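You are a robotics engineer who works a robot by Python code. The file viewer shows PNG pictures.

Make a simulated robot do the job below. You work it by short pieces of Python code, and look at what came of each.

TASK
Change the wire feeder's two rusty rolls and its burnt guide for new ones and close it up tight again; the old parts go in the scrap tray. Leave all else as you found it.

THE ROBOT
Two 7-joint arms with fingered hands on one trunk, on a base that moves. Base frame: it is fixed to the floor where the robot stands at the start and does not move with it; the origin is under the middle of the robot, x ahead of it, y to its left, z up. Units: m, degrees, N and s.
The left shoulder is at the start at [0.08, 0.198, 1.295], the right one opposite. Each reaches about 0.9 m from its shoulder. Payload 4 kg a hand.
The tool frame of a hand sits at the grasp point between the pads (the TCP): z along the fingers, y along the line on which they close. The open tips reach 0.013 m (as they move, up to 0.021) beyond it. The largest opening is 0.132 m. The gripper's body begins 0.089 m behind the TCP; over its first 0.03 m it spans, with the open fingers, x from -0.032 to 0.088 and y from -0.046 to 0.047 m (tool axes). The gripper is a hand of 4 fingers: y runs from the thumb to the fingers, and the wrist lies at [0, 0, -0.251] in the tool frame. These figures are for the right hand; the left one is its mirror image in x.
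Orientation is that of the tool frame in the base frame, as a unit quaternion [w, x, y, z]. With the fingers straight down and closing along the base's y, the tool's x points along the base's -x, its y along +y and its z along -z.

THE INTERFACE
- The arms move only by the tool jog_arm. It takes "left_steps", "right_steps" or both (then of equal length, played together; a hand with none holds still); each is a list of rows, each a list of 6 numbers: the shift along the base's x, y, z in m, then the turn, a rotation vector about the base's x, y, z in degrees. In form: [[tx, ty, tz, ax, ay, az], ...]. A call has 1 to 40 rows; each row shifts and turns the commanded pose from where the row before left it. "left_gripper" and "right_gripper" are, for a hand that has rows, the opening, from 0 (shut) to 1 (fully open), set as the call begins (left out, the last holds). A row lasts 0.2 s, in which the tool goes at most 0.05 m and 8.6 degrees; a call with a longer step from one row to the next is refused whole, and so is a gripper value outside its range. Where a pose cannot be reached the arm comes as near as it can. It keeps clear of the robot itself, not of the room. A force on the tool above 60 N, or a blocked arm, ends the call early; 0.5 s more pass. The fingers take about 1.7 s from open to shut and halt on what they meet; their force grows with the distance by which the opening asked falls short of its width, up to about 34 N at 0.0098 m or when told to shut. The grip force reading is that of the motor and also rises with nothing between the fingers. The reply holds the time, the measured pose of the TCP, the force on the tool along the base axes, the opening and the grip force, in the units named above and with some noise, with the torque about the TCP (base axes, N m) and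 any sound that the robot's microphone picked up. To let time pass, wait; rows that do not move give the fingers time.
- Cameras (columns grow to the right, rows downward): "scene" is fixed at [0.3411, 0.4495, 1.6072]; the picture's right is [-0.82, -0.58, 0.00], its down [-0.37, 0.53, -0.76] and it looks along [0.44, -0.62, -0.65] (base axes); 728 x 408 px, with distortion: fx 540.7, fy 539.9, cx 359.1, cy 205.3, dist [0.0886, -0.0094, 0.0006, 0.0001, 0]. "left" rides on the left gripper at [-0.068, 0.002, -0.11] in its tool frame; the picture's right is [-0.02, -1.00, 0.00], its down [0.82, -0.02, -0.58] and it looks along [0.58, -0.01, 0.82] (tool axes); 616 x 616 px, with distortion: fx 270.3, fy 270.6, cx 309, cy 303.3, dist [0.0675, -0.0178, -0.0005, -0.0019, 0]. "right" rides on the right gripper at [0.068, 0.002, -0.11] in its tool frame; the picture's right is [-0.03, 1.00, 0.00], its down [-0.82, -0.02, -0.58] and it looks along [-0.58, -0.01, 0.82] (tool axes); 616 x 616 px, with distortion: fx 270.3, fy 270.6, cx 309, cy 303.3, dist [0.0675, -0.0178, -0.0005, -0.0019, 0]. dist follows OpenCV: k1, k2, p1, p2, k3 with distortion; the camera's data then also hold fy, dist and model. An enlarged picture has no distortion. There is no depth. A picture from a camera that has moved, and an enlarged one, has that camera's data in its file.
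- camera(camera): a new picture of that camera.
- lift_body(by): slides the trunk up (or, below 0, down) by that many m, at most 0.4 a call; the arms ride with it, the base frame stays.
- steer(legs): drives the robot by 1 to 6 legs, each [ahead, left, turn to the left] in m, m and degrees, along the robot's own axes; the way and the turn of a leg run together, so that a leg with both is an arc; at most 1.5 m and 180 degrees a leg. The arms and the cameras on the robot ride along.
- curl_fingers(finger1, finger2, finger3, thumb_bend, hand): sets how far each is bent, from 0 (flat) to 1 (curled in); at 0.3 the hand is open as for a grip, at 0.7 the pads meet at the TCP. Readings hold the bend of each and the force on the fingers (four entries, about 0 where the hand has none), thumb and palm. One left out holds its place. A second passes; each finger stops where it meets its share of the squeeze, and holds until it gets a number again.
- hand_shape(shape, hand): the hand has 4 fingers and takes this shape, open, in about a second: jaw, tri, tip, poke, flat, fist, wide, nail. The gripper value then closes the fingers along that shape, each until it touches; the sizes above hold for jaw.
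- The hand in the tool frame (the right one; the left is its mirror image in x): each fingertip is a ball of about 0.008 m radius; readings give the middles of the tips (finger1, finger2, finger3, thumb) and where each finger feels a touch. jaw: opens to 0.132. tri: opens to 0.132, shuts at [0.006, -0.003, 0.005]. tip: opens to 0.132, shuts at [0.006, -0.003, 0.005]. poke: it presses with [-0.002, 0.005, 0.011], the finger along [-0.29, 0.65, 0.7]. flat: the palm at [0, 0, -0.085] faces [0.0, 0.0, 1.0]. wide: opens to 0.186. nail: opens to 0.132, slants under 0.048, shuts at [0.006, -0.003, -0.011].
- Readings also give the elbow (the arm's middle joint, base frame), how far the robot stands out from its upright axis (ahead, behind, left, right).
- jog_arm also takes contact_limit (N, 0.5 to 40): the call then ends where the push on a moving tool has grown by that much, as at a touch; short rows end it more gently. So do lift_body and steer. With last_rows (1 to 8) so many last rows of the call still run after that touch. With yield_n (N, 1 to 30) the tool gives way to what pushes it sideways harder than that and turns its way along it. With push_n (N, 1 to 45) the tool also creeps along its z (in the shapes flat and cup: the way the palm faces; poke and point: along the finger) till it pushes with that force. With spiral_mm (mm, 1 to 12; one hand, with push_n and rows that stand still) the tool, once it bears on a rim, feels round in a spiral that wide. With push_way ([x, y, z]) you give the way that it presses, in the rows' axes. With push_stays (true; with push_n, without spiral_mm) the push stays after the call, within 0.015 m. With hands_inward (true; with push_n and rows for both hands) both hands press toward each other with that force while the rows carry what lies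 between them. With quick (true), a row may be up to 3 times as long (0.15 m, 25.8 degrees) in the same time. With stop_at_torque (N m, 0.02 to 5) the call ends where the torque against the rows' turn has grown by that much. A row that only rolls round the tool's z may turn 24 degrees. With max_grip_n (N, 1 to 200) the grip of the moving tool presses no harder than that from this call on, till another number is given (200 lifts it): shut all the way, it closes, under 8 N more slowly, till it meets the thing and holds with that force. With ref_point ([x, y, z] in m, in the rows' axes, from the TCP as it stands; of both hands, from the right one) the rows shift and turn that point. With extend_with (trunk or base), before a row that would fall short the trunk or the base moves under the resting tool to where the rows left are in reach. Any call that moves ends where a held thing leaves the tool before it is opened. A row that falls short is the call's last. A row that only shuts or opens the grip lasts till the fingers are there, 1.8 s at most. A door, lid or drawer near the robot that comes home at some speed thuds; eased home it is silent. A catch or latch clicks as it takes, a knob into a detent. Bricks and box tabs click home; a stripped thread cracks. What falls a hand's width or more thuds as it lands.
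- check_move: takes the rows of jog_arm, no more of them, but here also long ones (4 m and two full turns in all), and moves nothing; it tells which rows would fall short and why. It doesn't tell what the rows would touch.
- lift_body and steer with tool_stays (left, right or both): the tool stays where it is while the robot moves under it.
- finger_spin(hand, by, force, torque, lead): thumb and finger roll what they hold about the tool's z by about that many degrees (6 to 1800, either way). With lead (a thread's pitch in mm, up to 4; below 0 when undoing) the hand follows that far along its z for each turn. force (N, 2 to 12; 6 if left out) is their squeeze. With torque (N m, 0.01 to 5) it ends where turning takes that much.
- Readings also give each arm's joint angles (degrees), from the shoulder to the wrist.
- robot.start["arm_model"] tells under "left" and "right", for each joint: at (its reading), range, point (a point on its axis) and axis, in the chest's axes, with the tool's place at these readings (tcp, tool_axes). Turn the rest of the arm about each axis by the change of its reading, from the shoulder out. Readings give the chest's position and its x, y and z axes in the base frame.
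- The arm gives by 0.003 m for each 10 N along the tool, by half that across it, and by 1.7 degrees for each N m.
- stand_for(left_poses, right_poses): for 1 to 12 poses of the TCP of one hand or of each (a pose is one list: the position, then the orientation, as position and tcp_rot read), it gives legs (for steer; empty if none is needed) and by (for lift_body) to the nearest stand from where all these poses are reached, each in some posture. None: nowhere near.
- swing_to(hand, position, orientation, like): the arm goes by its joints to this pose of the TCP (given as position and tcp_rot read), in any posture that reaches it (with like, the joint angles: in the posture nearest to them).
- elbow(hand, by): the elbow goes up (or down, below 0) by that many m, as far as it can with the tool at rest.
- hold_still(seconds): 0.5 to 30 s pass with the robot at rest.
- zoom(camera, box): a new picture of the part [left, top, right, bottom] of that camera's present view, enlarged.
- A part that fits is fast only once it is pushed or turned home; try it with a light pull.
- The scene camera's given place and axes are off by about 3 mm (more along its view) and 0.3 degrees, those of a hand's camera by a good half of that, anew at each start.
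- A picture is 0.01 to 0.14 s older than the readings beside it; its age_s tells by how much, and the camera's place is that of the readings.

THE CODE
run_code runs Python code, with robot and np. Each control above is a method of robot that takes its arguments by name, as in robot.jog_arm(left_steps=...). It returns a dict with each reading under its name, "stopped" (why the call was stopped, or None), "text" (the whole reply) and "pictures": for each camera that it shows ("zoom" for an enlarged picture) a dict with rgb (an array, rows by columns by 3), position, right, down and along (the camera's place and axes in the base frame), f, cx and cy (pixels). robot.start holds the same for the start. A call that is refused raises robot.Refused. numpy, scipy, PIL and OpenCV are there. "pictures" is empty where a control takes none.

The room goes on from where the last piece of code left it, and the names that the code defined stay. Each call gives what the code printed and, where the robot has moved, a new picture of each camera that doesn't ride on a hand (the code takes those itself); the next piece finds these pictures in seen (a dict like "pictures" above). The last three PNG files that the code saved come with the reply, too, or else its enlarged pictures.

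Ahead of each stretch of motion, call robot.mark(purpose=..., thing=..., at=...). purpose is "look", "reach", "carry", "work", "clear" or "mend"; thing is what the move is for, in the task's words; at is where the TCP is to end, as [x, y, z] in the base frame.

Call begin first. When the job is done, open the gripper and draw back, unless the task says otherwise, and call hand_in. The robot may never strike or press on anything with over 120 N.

Request:
begin()

```text
The code runs in /workdir/runs/start0.
time: 0.0
left_position: [0.4011, 0.2233, 0.955]
left_tcp_rot: [-0.001, 0.0, 1.0, 0.0]
left_ft_force: [-0.2, -0.8, 0.7]
left_ft_torque: [0.01, 0.02, -0.02]
left_grip_width: 0.1319
left_finger_force: 0.1
left_shape: jaw
left_bend: [0.3, 0.3, 0.3, 0.3]
left_finger forces: [0.1, 0.0, 0.0, 0.1, 0.1, 0.0]
left_fingertips: [[-0.0171, 0.0741, 0.0053], [0.0179, 0.0745, 0.0059], [0.0176, -0.0743, 0.0048], [-0.0176, -0.0741, 0.0056]]
left_joint angles: [4.7, -44.8, 95.2, 67.6, 73.3, -162.9, 158.6]
left_elbow: [0.1129, 0.1985, 1.0981]
right_position: [0.4375, -0.1371, 0.9537]
right_tcp_rot: [0.0, 0.0, 1.0, 0.0]
right_ft_force: [0.0, -0.3, 0.1]
right_ft_torque: [0.0, 0.0, -0.01]
right_grip_width: 0.1319
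right_finger_force: 0.2
right_shape: jaw
right_bend: [0.3, 0.3, 0.3, 0.3]
right_finger forces: [0.0, 0.0, 0.0, 0.1, 0.1, 0.1]
right_fingertips: [[0.0185, 0.0739, 0.0044], [-0.018, 0.0739, 0.0053], [-0.0181, -0.0734, 0.0047], [0.019, -0.0744, 0.0059]]
right_joint angles: [-9.6, -31.2, 90.1, 59.2, 105.8, 163.9, 25.4]
right_elbow: [0.1555, -0.1863, 1.0956]
trunk travel left (down, up): [-0.704, 0.136]
robot x, y, heading: [-0.0015, -0.0014, -0.1]
stands out: [0.497, 0.275, 0.307, 0.276]
chest position: [0.0027, 0.0012, 1.2952]
chest axes: [[1.0, 0.0, -0.0014], [0.0, 1.0, -0.0002], [0.0014, 0.0002, 1.0]]
at 0 s; pictures: scene
```

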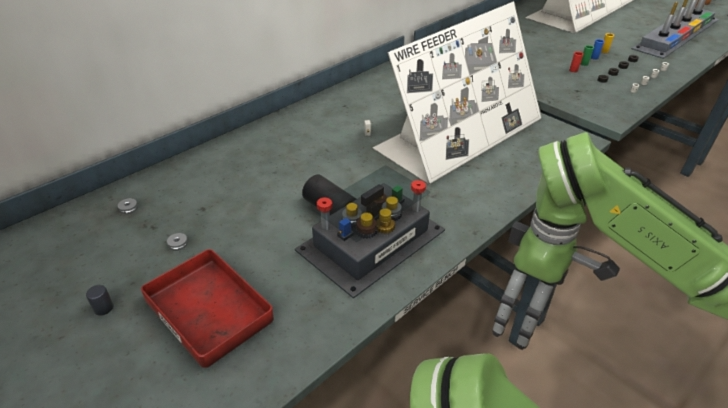

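```python
from PIL import Image
import cv2
def save(p,name,scale=1):
    im=Image.fromarray(p['rgb'] if isinstance(p,dict) else p)
    if scale!=1: im=im.resize((int(im.width*scale),int(im.height*scale)),Image.LANCZOS)
    im.save(name)
r=robot.zoom(camera='scene',box=[380,0,560,180]); save(r['pictures']['zoom'],'sign.png'); print(r['text']); print({k:v for k,v in r['pictures']['zoom'].items() if k!='rgb'}, r['pictures']['zoom']['rgb'].shape)
r=robot.zoom(camera='scene',box=[290,160,450,300]); save(r['pictures']['zoom'],'feeder.png')
print(robot.start.keys())
print(robot.start['arm_model'])
```

```text
2.29 times; it has an f, cx and cy of its own
{'position': array([0.3411, 0.4495, 1.6072]), 'right': array([-0.8155, -0.5788,  0.    ]), 'down': array([-0.3748,  0.528 , -0.7621]), 'along': array([ 0.4411, -0.6214, -0.6475]), 'f': 1240.6, 'cx': 112.5, 'cy': 466.2, 'age_s': 0.061} (409, 728, 3)
dict_keys(['stopped', 'text', 'time', 'left_position', 'left_tcp_rot', 'left_ft_force', 'left_ft_torque', 'left_grip_width', 'left_finger_force', 'left_shape', 'left_bend', 'left_finger forces', 'left_fingertips', 'left_joint angles', 'left_elbow', 'right_position', 'right_tcp_rot', 'right_ft_force', 'right_ft_torque', 'right_grip_width', 'right_finger_force', 'right_shape', 'right_bend', 'right_finger forces', 'right_fingertips', 'right_joint angles', 'right_elbow', 'trunk travel left (down, up)', 'robot x, y, heading', 'stands out', 'chest position', 'chest axes', 'pictures', 'arm_model'])
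{'left': {'at': [4.66, -44.82, 95.15, 67.58, 73.25, -162.93, 158.59], 'range': [[-107.0, 107.0], [-66.0, 124.0], [-26.0, 95.0], [2.0, 147.0], [-164.0, 164.0], [-164.0, 164.0], [-172.0, 172.0]], 'point': [[0.0781, 0.1973, 0.1003], [0.0782, 0.1973, 0.0003], [-0.0396, 0.1877, -0.119], [0.1123, 0.2001, -0.1983], [0.2151, 0.2085, -0.1843], [0.3977, 0.2234, -0.0869], [0.3979, 0.2234, -0.1569]], 'axis': [[-0.0014, -0.0002, 1.0], [0.0813, -0.9967, 0.0], [0.0813, -0.9967, 0.0], [0.0813, -0.9967, 0.0], [-0.8801, -0.0717, -0.4693], [-0.8078, -0.3162, 0.4975], [-0.003, -0.001, 1.0]], 'slides': [False, False, False, False, False, False, False], 'tcp': [0.3984, 0.2236, -0.3382], 'tool_axes': [[-1.0, 0.0005, -0.003], [0.0005, 1.0, 0.001], [0.003, 0.001, -1.0]]}, 'right': {'at': [-9.59, -31.16, 90.09, 59.15, 105.81, 163.88, 25.41], 'range': [[-107.0, 107.0], [-66.0, 124.0], [-26.0, 95.0], [2.0, 147.0], [-164.0, 164.0], [-164.0, 164.0], [-172.0, 172.0]], 'point': [[0.0781, -0.1977, 0.1003], [0.0782, -0.1977, 0.0002], [-0.0073, -0.2122, -0.1436], [0.153, -0.1851, -0.1992], [0.2546, -0.1679, -0.1849], [0.435, -0.1374, -0.087], [0.4351, -0.1374, -0.157]], 'axis': [[0.0014, 0.0002, -1.0], [0.1667, -0.986, 0.0001], [0.1667, -0.986, 0.0001], [0.1667, -0.986, 0.0001], [0.8693, 0.147, 0.4719], [0.7832, 0.3716, -0.4985], [0.002, 0.0002, -1.0]], 'slides': [False, False, False, False, False, False, False], 'tcp': [0.4355, -0.1374, -0.3383], 'tool_axes': [[-1.0, 0.0001, -0.002], [0.0001, 1.0, 0.0002], [0.002, 0.0002, -1.0]]}}
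at 0 s; pictures: sign.png, feeder.png
```

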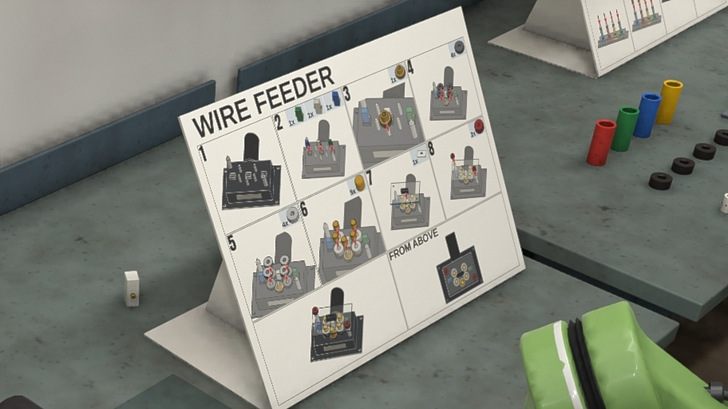

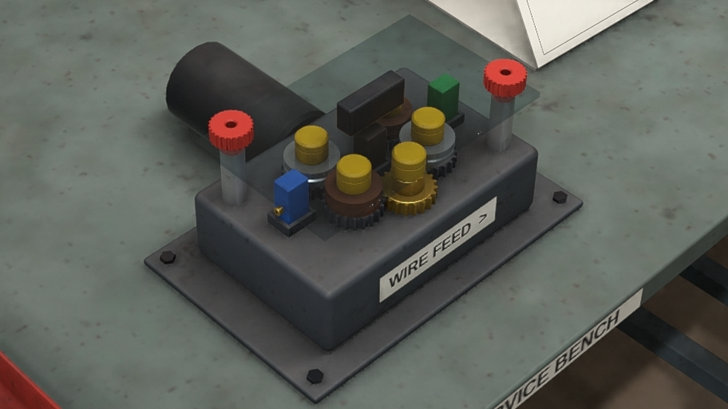

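```python
def Z(cam,box,name):
    r=robot.zoom(camera=cam,box=box); p=r['pictures']['zoom']; save(p,name); return p
Z('scene',[395,30,485,90],'a.png')
Z('scene',[450,20,540,90],'b.png')
Z('scene',[410,80,530,160],'c.png');
```

```text
at 0 s; pictures: a.png, b.png, c.png
```

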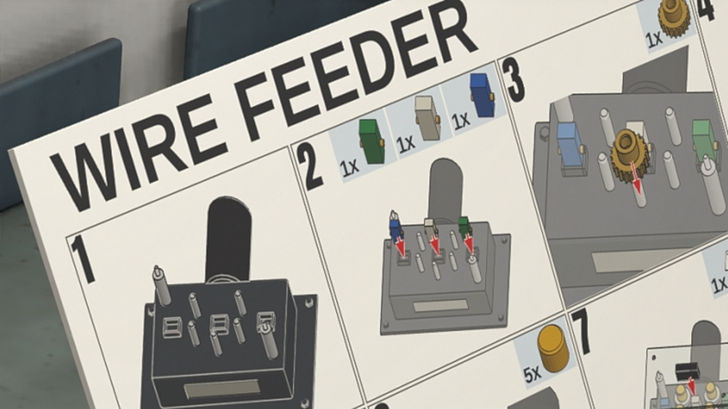

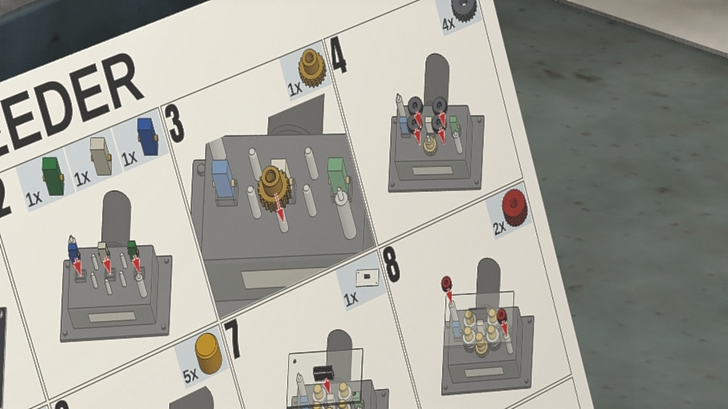

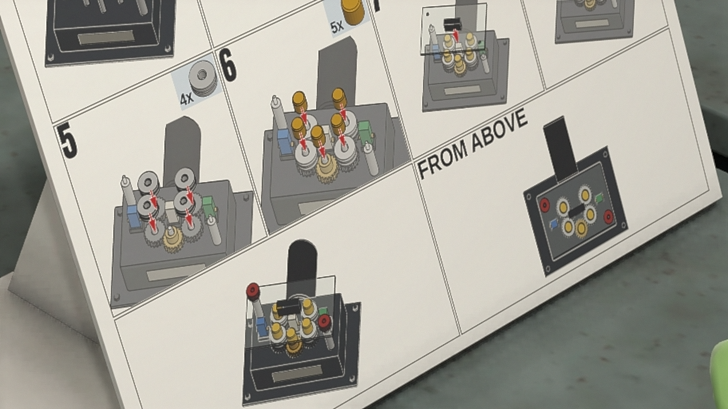

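```python
Z('scene',[70,180,290,370],'a.png')
pl=robot.camera(camera='left')['pictures']['left']; save(pl,'l.png')
pr=robot.camera(camera='right')['pictures']['right']; save(pr,'r.png')
print({k:v for k,v in pl.items() if k!='rgb'})
print({k:v for k,v in pr.items() if k!='rgb'})
print({k:v for k,v in robot.start['pictures']['scene'].items() if k!='rgb'})
```

```text
{'position': array([0.4688, 0.2258, 1.0642]), 'right': array([ 0.0255, -0.9997, -0.001 ]), 'down': array([-0.8164, -0.0215,  0.5771]), 'along': array([-0.5769, -0.014 , -0.8167]), 'f': 270.3, 'cx': 309.0, 'cy': 303.3, 'fy': 270.6, 'dist': array([ 0.0675, -0.0178, -0.0005, -0.0019,  0.    ]), 'model': 'radial', 'age_s': 0.023}
{'position': array([ 0.3699, -0.1343,  1.0641]), 'right': array([ 2.500e-02,  9.997e-01, -8.000e-04]), 'down': array([ 0.8159, -0.0199,  0.5778]), 'along': array([ 0.5776, -0.0151, -0.8162]), 'f': 270.3, 'cx': 309.0, 'cy': 303.3, 'fy': 270.6, 'dist': array([ 0.0675, -0.0178, -0.0005, -0.0019,  0.    ]), 'model': 'radial', 'age_s': 0.034}
{'position': array([0.3411, 0.4495, 1.6072]), 'right': array([-0.8155, -0.5788,  0.    ]), 'down': array([-0.3748,  0.528 , -0.7621]), 'along': array([ 0.4411, -0.6214, -0.6475]), 'f': 540.7, 'cx': 359.1, 'cy': 205.3, 'fy': 539.9, 'dist': array([ 0.0886, -0.0094,  0.0006,  0.0001,  0.    ]), 'model': 'radial', 'age_s': 0.061}
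at 0 s; pictures: a.png, l.png, r.png
```

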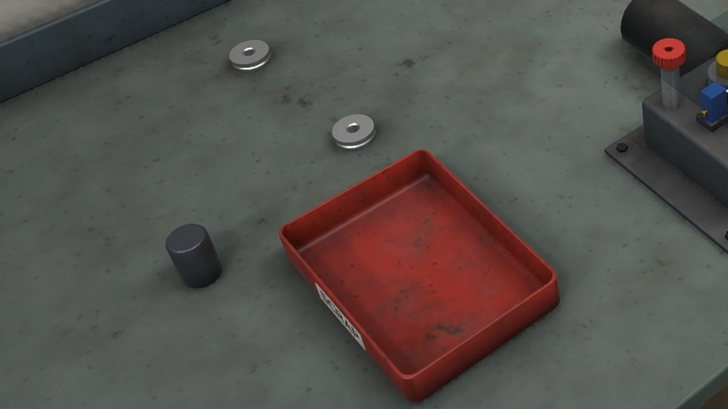

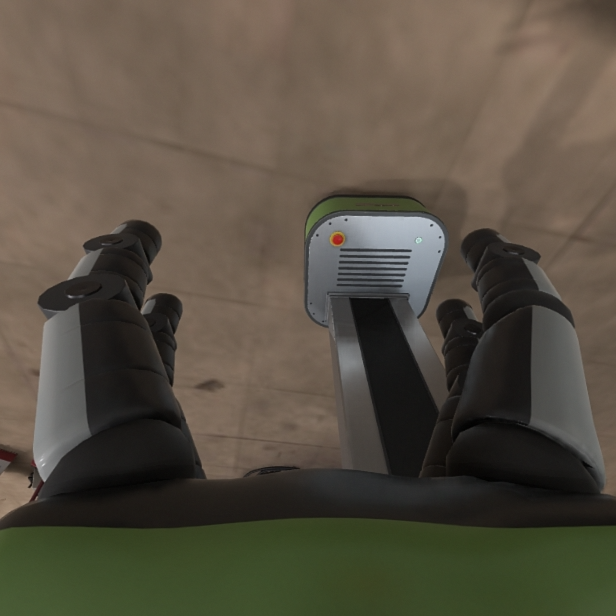

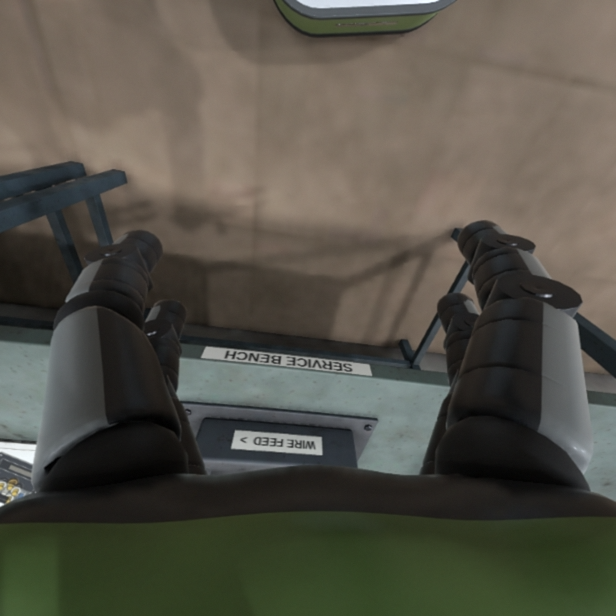

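```python
def ray(p,u,v):
    f=p['f']; fy=p.get('fy',f)
    if 'dist' in p and p['dist'] is not None:
        K=np.array([[f,0,p['cx']],[0,fy,p['cy']],[0,0,1]])
        x,y=cv2.undistortPoints(np.array([[[u,v]]],float),K,np.array(p['dist'],float))[0,0]
    else: x,y=(u-p['cx'])/f,(v-p['cy'])/fy
    d=np.array(p['right'])*x+np.array(p['down'])*y+np.array(p['along'])
    return np.array(p['position'],float),d/np.linalg.norm(d)
def onz(p,u,v,z):
    o,d=ray(p,u,v); return o+d*(z-o[2])/d[2]
def proj(p,P):
    P=np.atleast_2d(P)-np.array(p['position'])
    c=np.stack([P@p['right'],P@p['down'],P@p['along']],1)
    f=p['f']; fy=p.get('fy',f)
    K=np.array([[f,0,p['cx']],[0,fy,p['cy']],[0,0,1]])
    d=np.array(p['dist'],float) if 'dist' in p and p['dist'] is not None else np.zeros(5)
    return cv2.projectPoints(c,np.zeros(3),np.zeros(3),K,d)[0][:,0]
def tri(*obs):
    A=np.zeros((3,3));b=np.zeros(3);R=[]
    for p,u,v in obs:
        o,d=ray(p,u,v);M=np.eye(3)-np.outer(d,d);A+=M;b+=M@o;R.append((o,M))
    X=np.linalg.solve(A,b)
    return X,[round(float(np.linalg.norm(M@(X-o))*1000),2) for o,M in R]
np.set_printoptions(precision=4,suppress=True,linewidth=150)
zr=Z('right',[170,330,400,480],'a.png')
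zs=Z('scene',[290,200,480,330],'b.png')
zf=Z('scene',[310,170,435,245],'c.png')
print(zr['rgb'].shape,zs['rgb'].shape)
```

```text
(616, 616, 3) (409, 728, 3)
at 0 s; pictures: a.png, b.png, c.png
```

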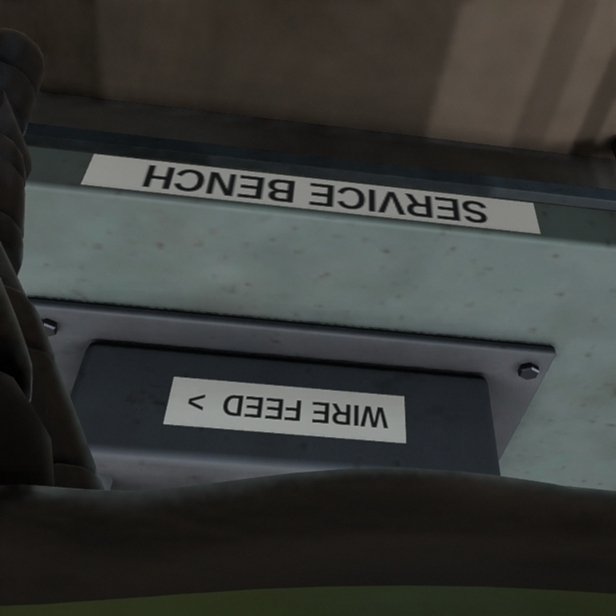

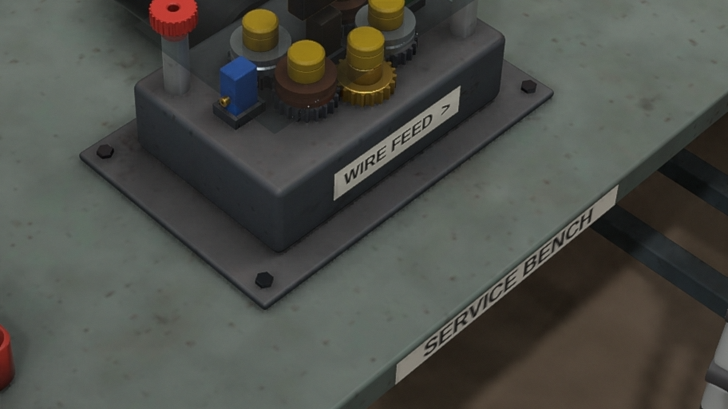

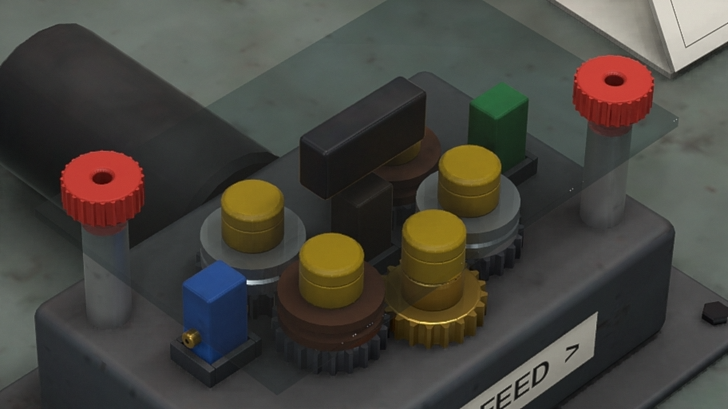

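```python
for n,a,b in [('bolt FL',(528,372),(264,279)),('bolt FR',(48,327),(529,86)),('lab TL',(406,443),(334,175)),('lab BL',(405,396),(333,201)),('lab TR',(164,424),(461,86)),('lab BR',(173,377),(458,112)),('SB TL',(540,233),(397,363)),('SB BL',(534,203),(395,385)),('SB TR',(81,184),(619,185)),('SB BR',(94,154),(615,204)),('plate FL',(555,348),(266,306))]:
    print(n,*tri((zr,*a),(zs,*b)))
```

```text
bolt FL [ 0.7201 -0.0664  0.8637] [3.07, 3.07]
bolt FR [ 0.678  -0.2964  0.8623] [3.11, 3.11]
lab TL [ 0.7154 -0.1285  0.8993] [2.76, 2.76]
lab BL [ 0.7153 -0.1282  0.8776] [2.98, 2.98]
lab TR [ 0.695  -0.2356  0.8995] [2.65, 2.65]
lab BR [ 0.6957 -0.2364  0.8771] [2.33, 2.33]
SB TL [ 0.6304 -0.068   0.8519] [3.44, 3.44]
SB BL [ 0.6304 -0.0672  0.8341] [2.98, 2.98]
SB TR [ 0.5945 -0.2625  0.8507] [2.46, 2.46]
SB BR [ 0.5947 -0.2627  0.8332] [2.76, 2.76]
plate FL [ 0.7093 -0.0537  0.8585] [4.0, 4.0]
at 0 s; pictures: none, as the robot has not moved
```

```python
S0=robot.start['pictures']['scene']
def height(p,base,u,v):
    o,d=ray(p,u,v)
    t=((base[:2]-o[:2])@d[:2])/(d[:2]@d[:2]); X=o+t*d
    return X[2],np.linalg.norm(X[:2]-base[:2])
b=onz(zs,278,252,0.858); print(b,height(zs,b,277,190))
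zt=0.908
for n,bs,tp in [('postL',(108,318),(103,177)),('postR',(602,216),(614,80))]:
    b=onz(zf,*bs,zt); print(n,b,height(zf,b,*tp))
for n,uv in [('capBL',(253,200)),('capFL',(331,255)),('capFR',(470,165)),('capD',(434,230))]:
    print(n,onz(zf,*uv,0.948))
for n,uv,z in [('roll1',(127,204),0.863),('roll2',(176,239),0.863),('guide',(367,122),0.88),('cyl',(96,291),0.89),('trayA',(209,250),0.885),('trayB',(143,289),0.885),('trayC',(203,358),0.885),('trayD',(271,309),0.885),('signL',(373,147),0.855),('signF',(431,181),0.855),('signR',(541,118),0.855)]:
    print(n,onz(S0,*uv,z))
Z('scene',[345,110,395,145],'a.png')
Z('scene',[100,190,200,255],'b.png')
Z('scene',[345,180,405,225],'c.png');
```

```text
[ 0.731  -0.0949  0.858 ] (np.float64(0.9099561600994409), np.float64(0.0004690626860758035))
postL [ 0.8304 -0.1292  0.908 ] (np.float64(0.9722812230987486), np.float64(0.0009141469005917646))
postR [ 0.7176 -0.276   0.908 ] (np.float64(0.9708090432297969), np.float64(9.877244180371954e-05))
capBL [ 0.7985 -0.1722  0.948 ]
capFL [ 0.7603 -0.1643  0.948 ]
capFR [ 0.7477 -0.2313  0.948 ]
capD [ 0.739  -0.1951  0.948 ]
roll1 [1.248  0.0138 0.863 ]
roll2 [1.0819 0.0265 0.863 ]
guide [ 1.009 -0.526  0.88 ]
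cyl [1.0635 0.2024 0.89  ]
trayA [0.987  0.0239 0.885 ]
trayB [1.0076 0.1535 0.885 ]
trayC [0.8188 0.1897 0.885 ]
trayD [0.798  0.0608 0.885 ]
signL [ 0.954 -0.473  0.855]
signF [ 0.77  -0.436  0.855]
signR [ 0.6701 -0.8359  0.855 ]
at 0 s; pictures: a.png, b.png, c.png
```

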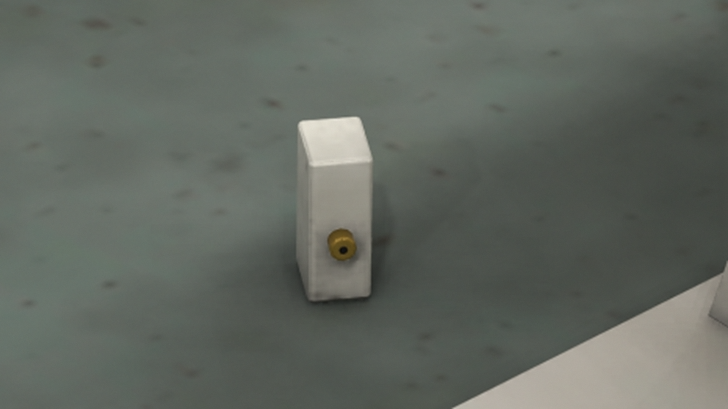

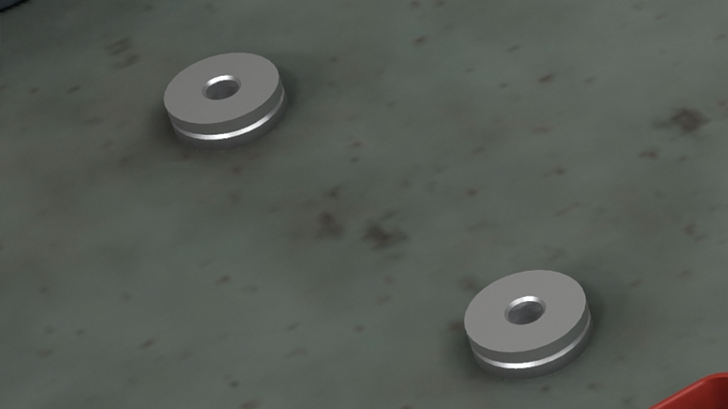

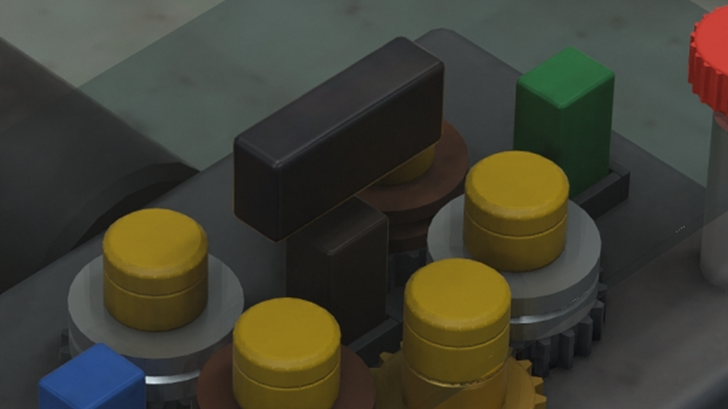

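```python
from scipy.optimize import least_squares
from scipy.spatial.transform import Rotation as Ro
zsn=Z('scene',[365,0,560,190],'a.png')
Z('right',[0,130,616,420],'b.png')
Z('left',[280,170,480,480],'c.png')
for uv in [(124,177),(80,167),(457,234),(405,342),(616,372),(580,315)]:
    print(uv,onz(pr,*uv,0.03))
for z in (0.2,0.25,0.3,0.35):
    print(z,[onz(pl,*uv,z)[:2] for uv in [(375,213),(306,270),(443,270),(330,296),(408,296)]],[onz(pr,*uv,z)[:2] for uv in [(370,9)]])
```

```text
(124, 177) [ 0.5572 -0.7727  0.03  ]
(80, 167) [ 0.5271 -0.902   0.03  ]
(457, 234) [0.7853 0.4328 0.03  ]
(405, 342) [1.3587 0.3368 0.03  ]
(616, 372) [1.5946 1.4871 0.03  ]
(580, 315) [1.1993 1.0999 0.03  ]
0.2 [array([0.2105, 0.0124]), array([0.0045, 0.2255]), array([ 0.0154, -0.2618]), array([-0.1053,  0.1312]), array([-0.0978, -0.1657])] [array([0.2114, 0.0013])]
0.25 [array([0.2255, 0.0247]), array([0.0314, 0.2255]), array([ 0.0416, -0.2335]), array([-0.0721,  0.1367]), array([-0.065 , -0.1431])] [array([ 0.2206, -0.0066])]
0.3 [array([0.2404, 0.0371]), array([0.0583, 0.2255]), array([ 0.0678, -0.2053]), array([-0.0388,  0.1422]), array([-0.0322, -0.1204])] [array([ 0.2298, -0.0144])]
0.35 [array([0.2553, 0.0494]), array([0.0851, 0.2256]), array([ 0.0941, -0.1771]), array([-0.0056,  0.1476]), array([ 0.0005, -0.0978])] [array([ 0.239 , -0.0223])]
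at 0 s; pictures: a.png, b.png, c.png
```

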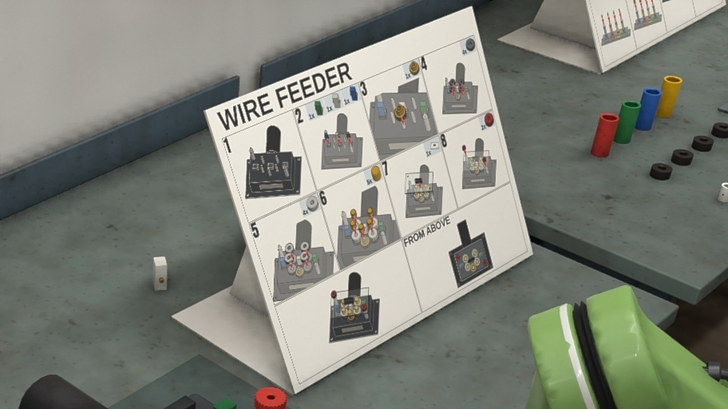

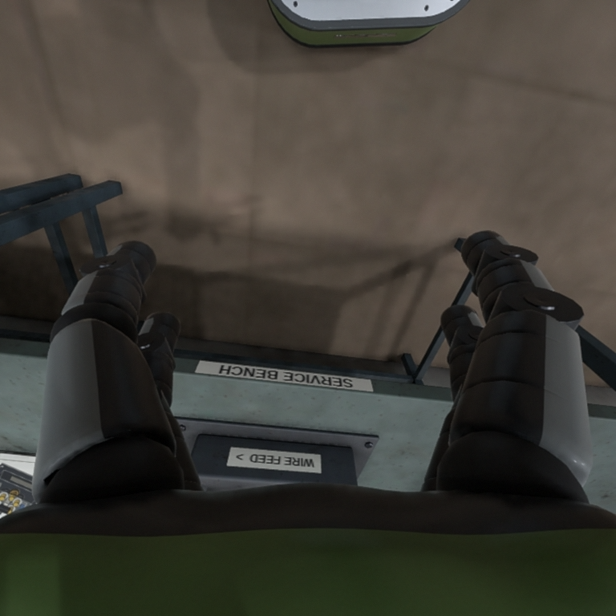

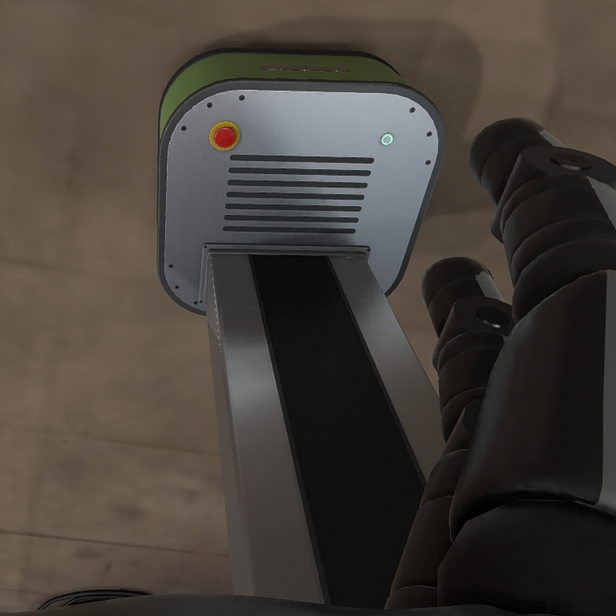

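```python
F=onz(zsn,298,394,0.855); Rr=onz(zsn,534,256,0.855); print(F,Rr,np.linalg.norm(F-Rr))
e=(Rr-F)/np.linalg.norm(Rr-F)
def onplane(p,u,v,P,n):
    o,d=ray(p,u,v); return o+d*((P-o)@n)/(d@n)
TL=onplane(zsn,206,110,F,e); TR=onplane(zsn,472,6,Rr,e); print(TL,TR)
zg=Z('scene',[345,110,395,145],'a.png')
gb=[onz(zg,*uv,0.853) for uv in [(309,302),(371,296),(297,262)]]; print(gb, height(zg,gb[0],310,165))
gt=[onz(zg,*uv,0.891) for uv in [(310,165),(372,160),(360,117),(298,122)]]; print(gt,np.mean(gt,0))
AM=robot.start['arm_model']
def fk(side,q):
    m=AM[side]; R=np.eye(3); t=np.zeros(3); pts=[]
    for i in range(7):
        p=np.array(m['point'][i]); a=np.array(m['axis'][i]); a=a/np.linalg.norm(a)
        pts.append(R@p+t)
        Ri=Ro.from_rotvec(a*np.radians(q[i]-m['at'][i])).as_matrix()
        t=R@(p-Ri@p)+t; R=R@Ri
    T=np.array(m['tool_axes']).T
    return R@np.array(m['tcp'])+t, R@T, np.array(pts)
def ik(side,P,Rt,q0,w=0.02,extra=None):
    m=AM[side]; lo,hi=np.array(m['range']).T
    def f(q):
        p,R,pts=fk(side,q)
        r=[(p-P)*1000,Ro.from_matrix(R@Rt.T).as_rotvec()*300,(q-q0)*w]
        if extra: r.append(extra(q,pts))
        return np.concatenate(r)
    s=least_squares(f,np.clip(q0,lo+0.1,hi-0.1),bounds=(lo,hi))
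    p,R,pts=fk(side,s.x)
    return s.x,np.linalg.norm(s.fun[:6]),pts
print(fk('right',AM['right']['at']))
```

```text
[ 0.7655 -0.4284  0.855 ] [ 0.6666 -0.8318  0.855 ] 0.4153086781935716
[ 0.9137 -0.4648  1.1142] [ 0.8128 -0.8676  1.1165]
[array([ 0.9995, -0.5051,  0.853 ]), array([ 0.9899, -0.5149,  0.853 ]), array([ 1.0108, -0.5167,  0.853 ])] (np.float64(0.8875894822230801), np.float64(4.262339142983247e-05))
[array([ 0.9964, -0.5006,  0.891 ]), array([ 0.9868, -0.5099,  0.891 ]), array([ 0.9987, -0.5227,  0.891 ]), array([ 1.0084, -0.5133,  0.891 ])] [ 0.9976 -0.5116  0.891 ]
(array([ 0.4355, -0.1374, -0.3383]), array([[-1.    ,  0.0001,  0.002 ],
       [ 0.0001,  1.    ,  0.0002],
       [-0.002 ,  0.0002, -1.    ]]), array([[ 0.0781, -0.1977,  0.1003],
       [ 0.0782, -0.1977,  0.0002],
       [-0.0073, -0.2122, -0.1436],
       [ 0.153 , -0.1851, -0.1992],
       [ 0.2546, -0.1679, -0.1849],
       [ 0.435 , -0.1374, -0.087 ],
       [ 0.4351, -0.1374, -0.157 ]]))
at 0 s; pictures: a.png
```

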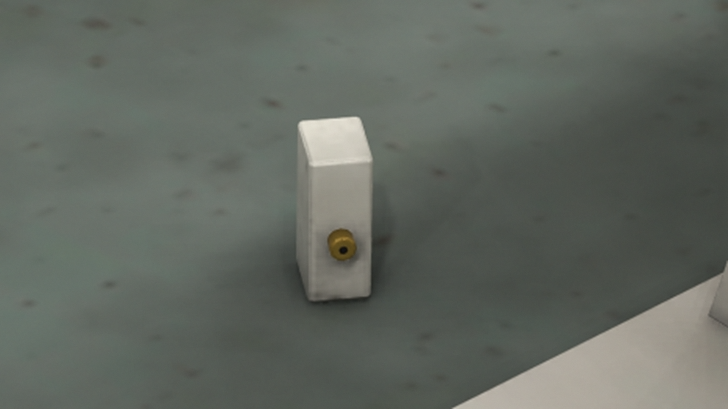

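```python
def Rdown(side,yaw,tilt=0):
    # yaw: heading (deg, base) of the side opposite to the camera; tilt>0 leans the wrist toward the camera side
    R0=np.diag([1.,-1,-1]) if side=='left' else np.diag([-1.,1,-1])
    return Ro.from_euler('z',yaw,degrees=True).as_matrix()@Ro.from_euler('y',-tilt,degrees=True).as_matrix()@R0
def quat(R):
    x,y,z,w=Ro.from_matrix(R).as_quat(); return [w,x,y,z]
def Rq(q): return Ro.from_quat([q[1],q[2],q[3],q[0]]).as_matrix()
q0=np.array(AM['left']['at']); q0[6]=-21
for dz in (-0.57,-0.48,-0.43,-0.35,-0.28):
    out=[]
    for rr in (0.15,0.2,0.25,0.3,0.35,0.45,0.55,0.6,0.63):
        q,e_,pts=ik('left',np.array([0.078+rr,0.197,dz]),Rdown('left',0),q0)
        out.append((rr,round(e_,1),np.round(pts[3][[0,2]]-[0.078,dz],2).tolist()))
    print(dz,[(a,float(b),c) for a,b,c in out])
```

```text
-0.57 [(0.15, 0.0, [-0.15, 0.33]), (0.2, 0.0, [-0.1, 0.31]), (0.25, 0.0, [-0.05, 0.3]), (0.3, 0.0, [-0.0, 0.29]), (0.35, 0.0, [0.05, 0.29]), (0.45, 0.0, [0.15, 0.31]), (0.55, 0.1, [0.26, 0.37]), (0.6, 26.1, [0.3, 0.41]), (0.63, 47.7, [0.3, 0.41])]
-0.48 [(0.15, 0.0, [-0.16, 0.24]), (0.2, 0.0, [-0.11, 0.23]), (0.25, 0.0, [-0.06, 0.22]), (0.3, 0.0, [-0.01, 0.22]), (0.35, 0.0, [0.04, 0.22]), (0.45, 0.0, [0.14, 0.23]), (0.55, 0.0, [0.24, 0.28]), (0.6, 0.2, [0.3, 0.33]), (0.63, 18.2, [0.32, 0.36])]
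-0.43 [(0.15, 0.0, [-0.15, 0.19]), (0.2, 0.0, [-0.1, 0.19]), (0.25, 0.0, [-0.05, 0.18]), (0.3, 0.0, [0.0, 0.18]), (0.35, 0.0, [0.05, 0.18]), (0.45, 0.0, [0.15, 0.2]), (0.55, 0.0, [0.24, 0.24]), (0.6, 0.1, [0.29, 0.28]), (0.63, 6.0, [0.33, 0.34])]
-0.35 [(0.15, 21.0, [-0.14, 0.11]), (0.2, 12.0, [-0.09, 0.12]), (0.25, 0.0, [-0.04, 0.14]), (0.3, 0.0, [0.01, 0.14]), (0.35, 0.0, [0.06, 0.14]), (0.45, 0.0, [0.16, 0.15]), (0.55, 0.0, [0.25, 0.19]), (0.6, 0.0, [0.29, 0.22]), (0.63, 0.1, [0.32, 0.26])]
-0.28 [(0.15, 70.8, [-0.16, 0.04]), (0.2, 63.4, [-0.08, 0.06]), (0.25, 41.6, [-0.04, 0.08]), (0.3, 43.7, [0.0, 0.08]), (0.35, 37.9, [0.06, 0.09]), (0.45, 0.0, [0.16, 0.14]), (0.55, 0.0, [0.26, 0.15]), (0.6, 0.0, [0.3, 0.18]), (0.63, 0.1, [0.32, 0.22])]
at 0 s; pictures: none, as the robot has not moved
```

```python
zw=Z('scene',[460,110,728,360],'a.png')
ch=np.array(robot.start['chest position'])
p,R,pts=fk('right',robot.start['right_joint angles'])
im=zw['rgb'].copy()
for P in list(pts[3:]+ch)+[p+ch]:
    u,v=proj(zw,P)[0]; d=(P-zw['position'])@zw['along']
    cv2.circle(im,(int(u),int(v)),3,(255,0,0),-1); cv2.circle(im,(int(u),int(v)),int(0.05*zw['f']/d),(255,255,0),1)
save(im,'a.png',1.5)
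yawB=-10.4
Ab=np.array([np.cos(np.radians(yawB)),np.sin(np.radians(yawB)),0]); Lb=np.array([-Ab[1],Ab[0],0]); C0=np.array([0.774,-0.2026,0])
def B(a,l,z): return C0+a*Ab+l*Lb+[0,0,z]
def toB(P): d=np.array(P)-C0; return np.array([d@Ab,d@Lb,d[2]])
print(B(-0.337,0.217,0))
zf=Z('scene',[310,170,435,245],'c.png')
for n,uv,z in [('nutL',(103,177),0.971),('nutR',(614,80),0.971),('hdl1',(301,141),0.98),('hdl2',(325,168),0.98),('hdl3',(427,93),0.98),('hdl4',(404,75),0.98),('covFL',(277,393),0.958),('covFR',(679,120),0.958)]:
    print(n,onz(zf,*uv,z),toB(onz(zf,*uv,z)))
```

```text
[0.4817 0.0717 0.    ]
nutL [ 0.8306 -0.1309  0.971 ] [0.0428 0.0807 0.971 ]
nutR [ 0.7176 -0.2758  0.971 ] [-0.0423 -0.0822  0.971 ]
hdl1 [ 0.7811 -0.176   0.98  ] [0.0022 0.0274 0.98  ]
hdl2 [ 0.7664 -0.1691  0.98  ] [-0.0135  0.0316  0.98  ]
hdl3 [ 0.7608 -0.2222  0.98  ] [-0.0094 -0.0217  0.98  ]
hdl4 [ 0.7728 -0.226   0.98  ] [ 0.0031 -0.0232  0.98  ]
covFL [ 0.7304 -0.0912  0.958 ] [-0.0629  0.1017  0.958 ]
covFR [ 0.6951 -0.2842  0.958 ] [-0.0629 -0.0945  0.958 ]
at 0 s; pictures: a.png, c.png
```

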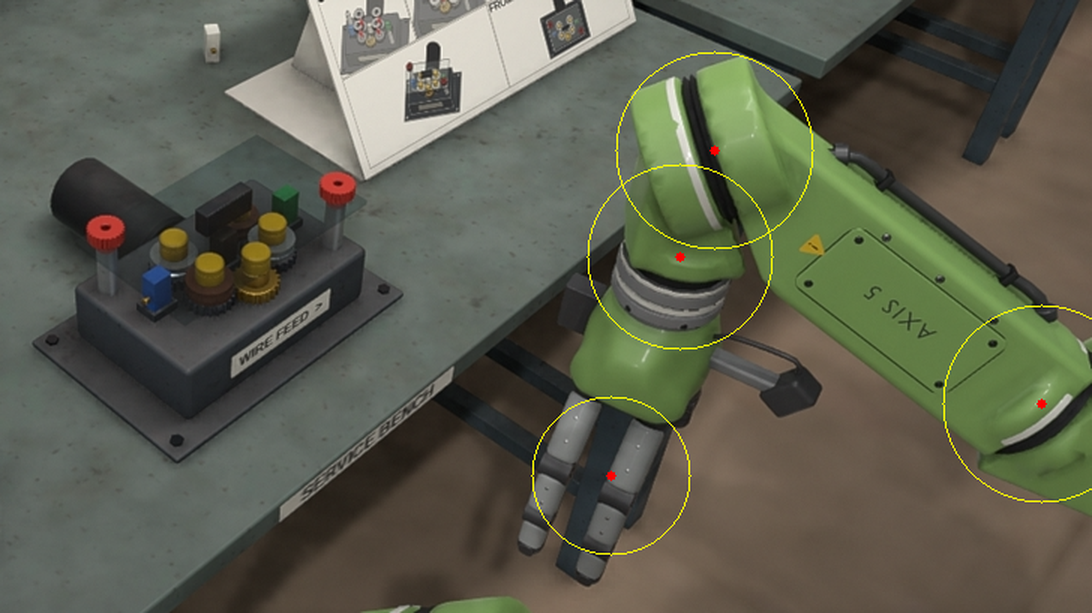

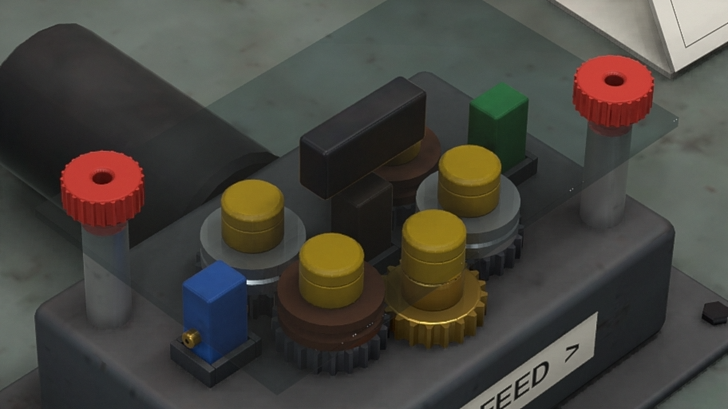

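```python
ST={}
def upd(r,show=True,side=None):
    ST.clear(); ST.update(r)
    if show:
        print('t',r['time'],'stopped:',r['stopped'],'base',r['robot x, y, heading'],'chest z',r['chest position'][2])
        for s in ([side] if side else ['left','right']):
            R=Rq(r[s+'_tcp_rot'])
            print(' ',s,'pos',np.array(r[s+'_position']),'B',toB(r[s+'_position']),'zax',R[:,2],'F',r[s+'_ft_force'],'T',r[s+'_ft_torque'],'w',r[s+'_grip_width'],'gf',r[s+'_finger_force'],'q',r[s+'_joint angles'])
    return r
robot.mark(purpose='reach',thing="the wire feeder's cover nuts",at=list(B(0.104,0.092,1.055)))
r=upd(robot.lift_body(by=0.10))
bx,by_,bh=r['robot x, y, heading']
tgt=B(-0.337,0.217,0)[:2]; hd=-55.4
d=Ro.from_euler('z',-hd,degrees=True).as_matrix()[:2,:2]@(tgt-[bx,by_])
r=upd(robot.steer(legs=[[0,0,hd-bh],[float(d[0]),float(d[1]),0]]))
print(r['text'])
```

```text
t 1.8 stopped: None base [-0.0015, -0.0014, -0.1] chest z 1.3926
  left pos [0.4011 0.2237 1.0542] B [-0.4437  0.352   1.0542] zax [-0.004  0.    -1.   ] F [-0.2, 0.8, 0.8] T [0.01, 0.04, 0.03] w 0.1319 gf 0.0 q [4.7, -45.2, 96.2, 66.7, 72.6, -162.2, 157.9]
  right pos [ 0.4382 -0.1368  1.0554] B [-0.3422  0.0041  1.0554] zax [-0.002  0.    -1.   ] F [0.9, 1.3, 0.2] T [-0.01, 0.02, 0.03] w 0.1319 gf 0.0 q [-9.6, -31.3, 90.7, 58.7, 105.3, 164.4, 24.9]
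t 7.3 stopped: None base [0.4881, 0.0811, -54.1] chest z 1.3922
  left pos [ 0.9015 -0.1161  1.0566] B [0.1098 0.1081 1.0566] zax [-0.0009  0.0027 -1.    ] F [-1.0, 0.7, 0.9] T [0.02, -0.03, -0.01] w 0.1319 gf 0.1 q [4.7, -45.3, 96.3, 66.7, 72.8, -162.4, 158.1]
  right pos [ 0.6294 -0.3567  1.0552] B [-0.1144 -0.1777  1.0552] zax [-0.0009  0.0027 -1.    ] F [-1.0, 0.8, 0.9] T [0.03, 0.01, 0.0] w 0.1319 gf 0.0 q [-9.6, -31.4, 90.9, 58.7, 105.2, 164.5, 24.9]
time: 7.3
left_position: [0.9015, -0.1161, 1.0566]
left_tcp_rot: [-0.001, 0.457, 0.89, 0.001]
left_ft_force: [-1.0, 0.7, 0.9]
left_ft_torque: [0.02, -0.03, -0.01]
left_grip_width: 0.1319
left_finger_force: 0.1
left_shape: jaw
left_bend: [0.3, 0.3, 0.3, 0.3]
left_finger forces: [0.0, 0.1, 0.1, 0.0, 0.1, 0.0]
left_fingertips: [[-0.0171, 0.0741, 0.0053], [0.0179, 0.0745, 0.0059], [0.0176, -0.0743, 0.0048], [-0.0176, -0.0741, 0.0056]]
left_joint angles: [4.7, -45.3, 96.3, 66.7, 72.8, -162.4, 158.1]
left_elbow: [0.7152, 0.1021, 1.1939]
right_position: [0.6294, -0.3567, 1.0552]
right_tcp_rot: [-0.001, 0.456, 0.89, 0.001]
right_ft_force: [-1.0, 0.8, 0.9]
right_ft_torque: [0.03, 0.01, 0.0]
right_grip_width: 0.1319
right_finger_force: 0.0
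right_shape: jaw
right_bend: [0.3, 0.3, 0.3, 0.3]
right_finger forces: [0.0, 0.0, 0.1, 0.1, 0.0, 0.1]
right_fingertips: [[0.0185, 0.0739, 0.0044], [-0.018, 0.0739, 0.0053], [-0.0181, -0.0734, 0.0047], [0.019, -0.0744, 0.0059]]
right_joint angles: [-9.6, -31.4, 90.9, 58.7, 105.2, 164.5, 24.9]
right_elbow: [0.4293, -0.1552, 1.1956]
trunk travel left (down, up): [-0.802, 0.038]
robot x, y, heading: [0.4881, 0.0811, -54.1]
stands out: [0.496, 0.275, 0.306, 0.278]
chest position: [0.4849, 0.0788, 1.3922]
chest axes: [[0.584, -0.8118, -0.0004], [0.8118, 0.584, 0.0017], [-0.0012, -0.0013, 1.0]]
at 7 s; pictures: scene
```

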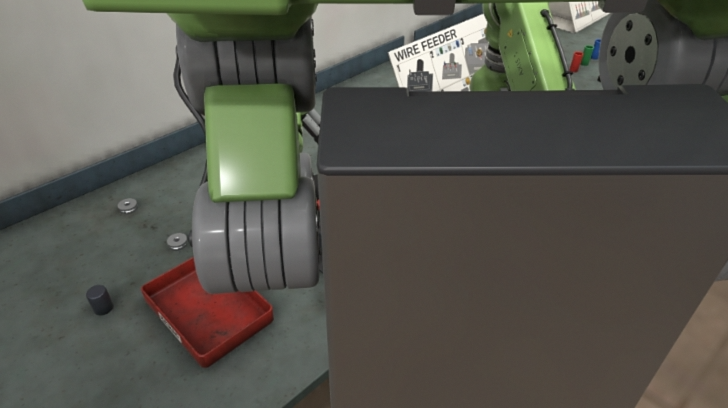

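```python
def C(cam,name=None,scale=1):
    p=robot.camera(camera=cam)['pictures'][cam]
    if name: save(p,name,scale)
    return p
L1=C('left','a.png',1.5)
print({k:v for k,v in L1.items() if k!='rgb'})
print(proj(L1,[B(0,0,0.95),B(0.043,0.081,0.971),B(-0.042,-0.082,0.971)]))
```

```text
{'position': array([ 0.94  , -0.1703,  1.1652]), 'right': array([-0.7977, -0.6031, -0.0032]), 'down': array([-0.4932,  0.6491,  0.5792]), 'along': array([-0.3473,  0.4636, -0.8151]), 'f': 270.3, 'cx': 309.0, 'cy': 303.3, 'fy': 270.6, 'dist': array([ 0.0675, -0.0178, -0.0005, -0.0019,  0.    ]), 'model': 'radial', 'age_s': 0.025}
[[503.6022 221.7194]
 [389.7736 261.4335]
 [678.4601 193.4621]]
at 7 s; pictures: a.png
```

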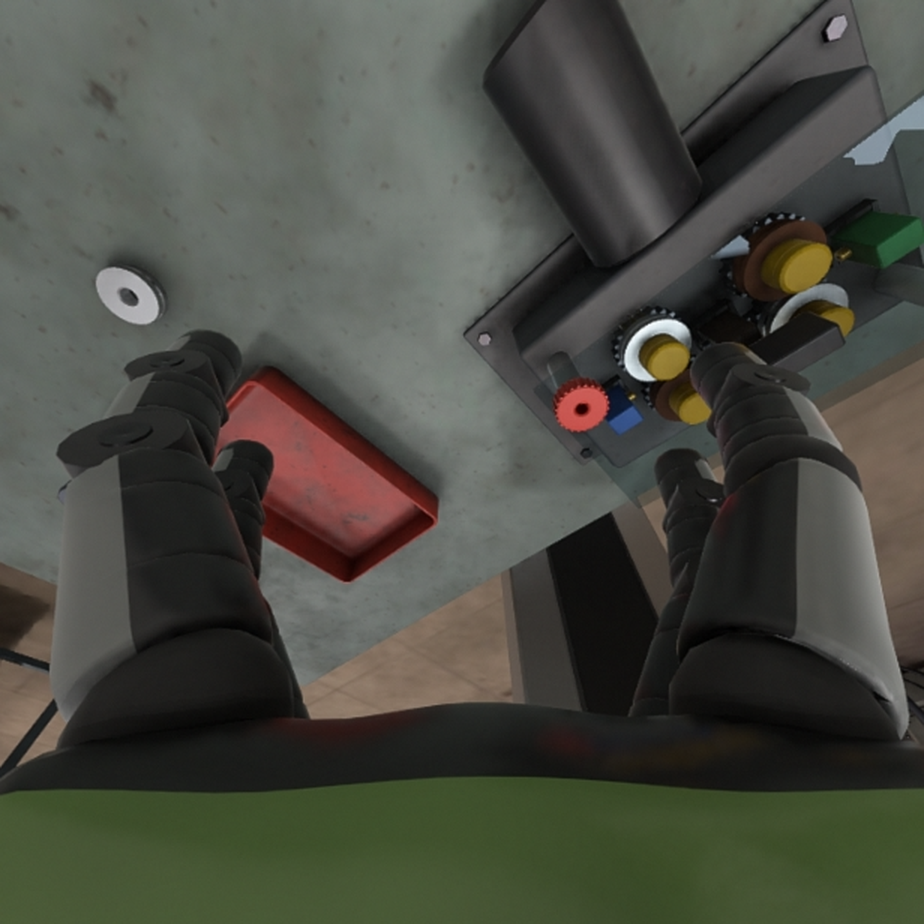

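```python
V1a=Z('left',[350,190,480,320],'a.png')
V1b=Z('left',[470,110,616,256],'b.png')
V1c=Z('left',[40,150,140,250],'c.png')
r=robot.camera(camera='left'); print(r.keys()); print(r['text'])
```

```text
dict_keys(['stopped', 'text', 'taken', 'pictures'])
taken
at 7 s; pictures: a.png, b.png, c.png
```

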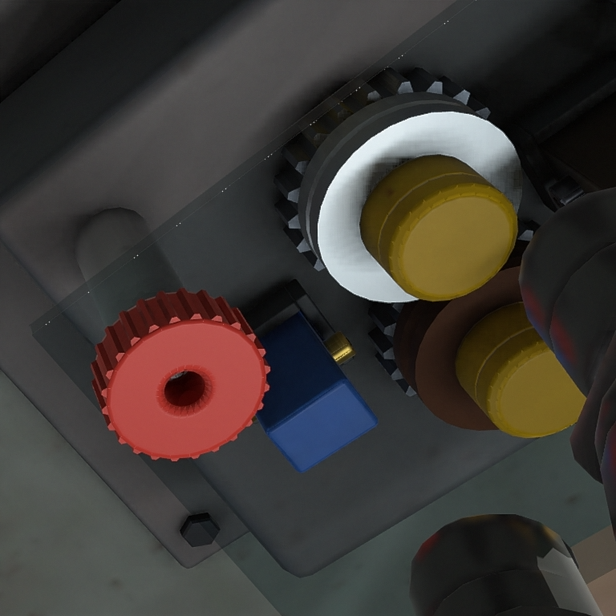

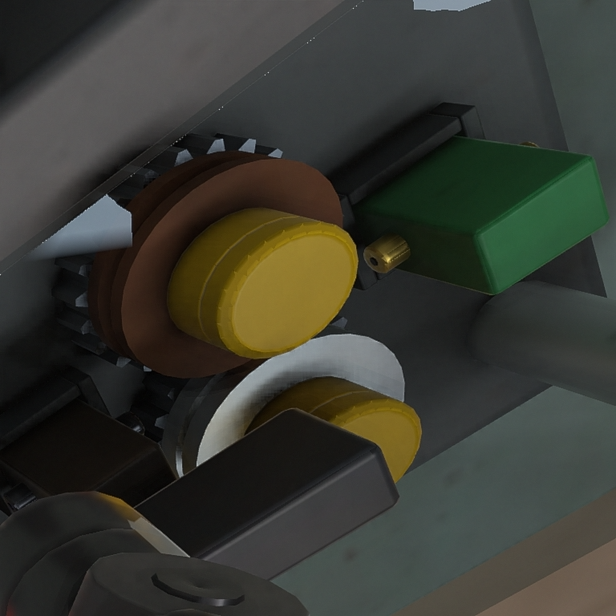

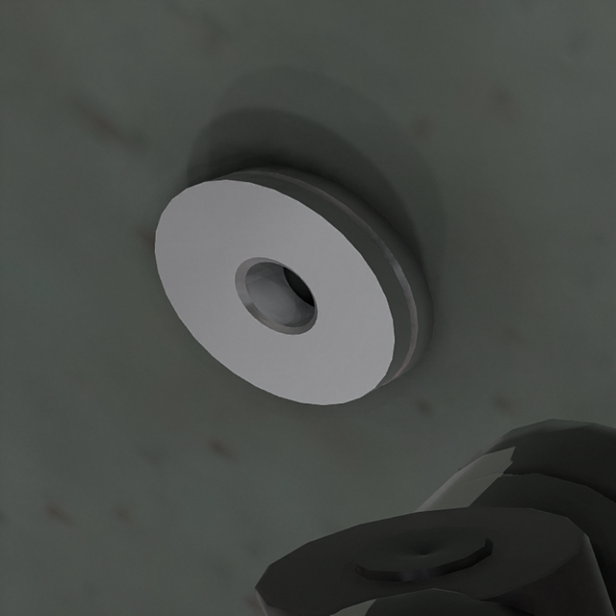

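```python
from scipy.spatial.transform import Slerp
CMD={}
def pose(side): return np.array(ST[side+'_position'],float),Rq(ST[side+'_tcp_rot'])
def sync(side): CMD[side]=pose(side)
def path(side,wps,step=0.035,ang=7.5,n=None,ease=True):
    P0,R0=CMD[side]; Ps=[P0];Rs=[R0]
    for w in wps:
        Ps.append(np.array(w[0],float)); Rs.append(w[1] if w[1] is not None else Rs[-1])
    L=[max(np.linalg.norm(Ps[i+1]-Ps[i])/step,np.degrees(Ro.from_matrix(Rs[i+1]@Rs[i].T).magnitude())/ang,1e-6) for i in range(len(wps))]
    cum=np.concatenate([[0],np.cumsum(L)])
    if n is None: n=max(1,int(np.ceil(cum[-1]+(1 if ease and cum[-1]>2 else 0))))
    w=np.ones(n)
    if ease and n>3: w[0]=w[-1]=0.5
    s=np.concatenate([[0],np.cumsum(w)])/w.sum()*cum[-1]; s[-1]=cum[-1]
    PP=np.stack([np.interp(s,cum,np.array(Ps)[:,k]) for k in range(3)],1)
    RR=Slerp(cum,Ro.from_matrix(Rs))(s)
    rows=[list(map(float,np.concatenate([PP[i+1]-PP[i],np.degrees((RR[i+1]*RR[i].inv()).as_rotvec())]))) for i in range(n)]
    return rows,(Ps[-1],Rs[-1])
def go(side,wps,grip=None,step=0.035,ang=7.5,n=None,check=False,show=True,**kw):
    rows,end=path(side,wps,step,ang,n)
    a={side+'_steps':rows}
    if check: print(robot.check_move(**a)['text']); return
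    if grip is not None: a[side+'_gripper']=float(grip)
    r=upd(robot.jog_arm(**a,**kw),show,side)
    if r['stopped'] or kw.get('yield_n') or kw.get('push_n'): sync(side)
    else: CMD[side]=end
    extra=[l for l in r['text'].split('\n') if not l.startswith(('left_','right_','time','trunk','robot x','stands','chest'))]
    if extra: print('  >>',extra)
    return r
def RL(yb=0,tilt=0): return Rdown('left',yawB+yb,tilt)
def RR_(yb=0,tilt=0): return Rdown('right',yawB+yb,tilt)
sync('left');sync('right')
rl,el=path('left',[(B(0.043,0.081,1.03),RL(0))])
rr,er=path('right',[(B(-0.13,-0.21,1.055),RR_(57))],n=len(rl))
print(len(rl),robot.check_move(left_steps=rl,right_steps=rr)['text'])
robot.mark(purpose='reach',thing='left cover nut',at=list(el[0]))
r=upd(robot.hand_shape(shape='tip',hand='left'),False); print(r['left_fingertips'],r['left_bend'])
r=upd(robot.jog_arm(left_steps=rl,right_steps=rr,left_gripper=0.36)); CMD['left']=el; CMD['right']=er
print(r['left_fingertips'],r['left_bend'],r['left_elbow'],r['right_elbow'])
L2=C('left','a.png',1.5); R2=C('right','b.png',1.5)
```

```text
20 every row is in reach
left fingertips at the last pose, as now bent (base frame): [[0.801, -0.199, 1.024], [0.836, -0.206, 1.024], [0.863, -0.06, 1.024], [0.827, -0.054, 1.024]]
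right fingertips at the last pose, as now bent (base frame): [[0.543, -0.346, 1.051], [0.568, -0.32, 1.051], [0.676, -0.421, 1.051], [0.651, -0.448, 1.051]]
[[-0.0171, 0.0741, 0.0053], [0.0179, 0.0745, 0.0059], [0.0176, -0.0743, 0.0048], [-0.0176, -0.0741, 0.0056]] [0.3, 0.3, 0.3, 0.3]
t 13.4 stopped: None base [0.4883, 0.0811, -54.1] chest z 1.3849
  left pos [ 0.8327 -0.1308  1.027 ] B [0.0448 0.0812 1.027 ] zax [-0.0056  0.0045 -1.    ] F [0.2, 0.2, -0.3] T [0.0, 0.02, -0.02] w 0.0473 gf 0.0 q [-7.7, -49.1, 88.9, 78.2, 75.4, -165.0, 36.9]
  right pos [ 0.6103 -0.3822  1.0546] B [-0.1286 -0.2062  1.0546] zax [ 0.0003  0.0045 -1.    ] F [-0.1, 0.8, 0.1] T [0.0, -0.04, 0.03] w 0.1319 gf 0.0 q [-4.1, -31.7, 96.3, 52.2, 109.8, 159.8, -77.1]
[[-0.0177, 0.0324, 0.0051], [0.0179, 0.0322, 0.005], [0.0178, -0.0322, 0.0049], [-0.0174, -0.0313, 0.0047]] [0.56, 0.56, 0.56, 0.56] [0.6996, 0.1242, 1.1699] [0.4247, -0.1629, 1.202]
at 13 s; pictures: scene, a.png, b.png
```

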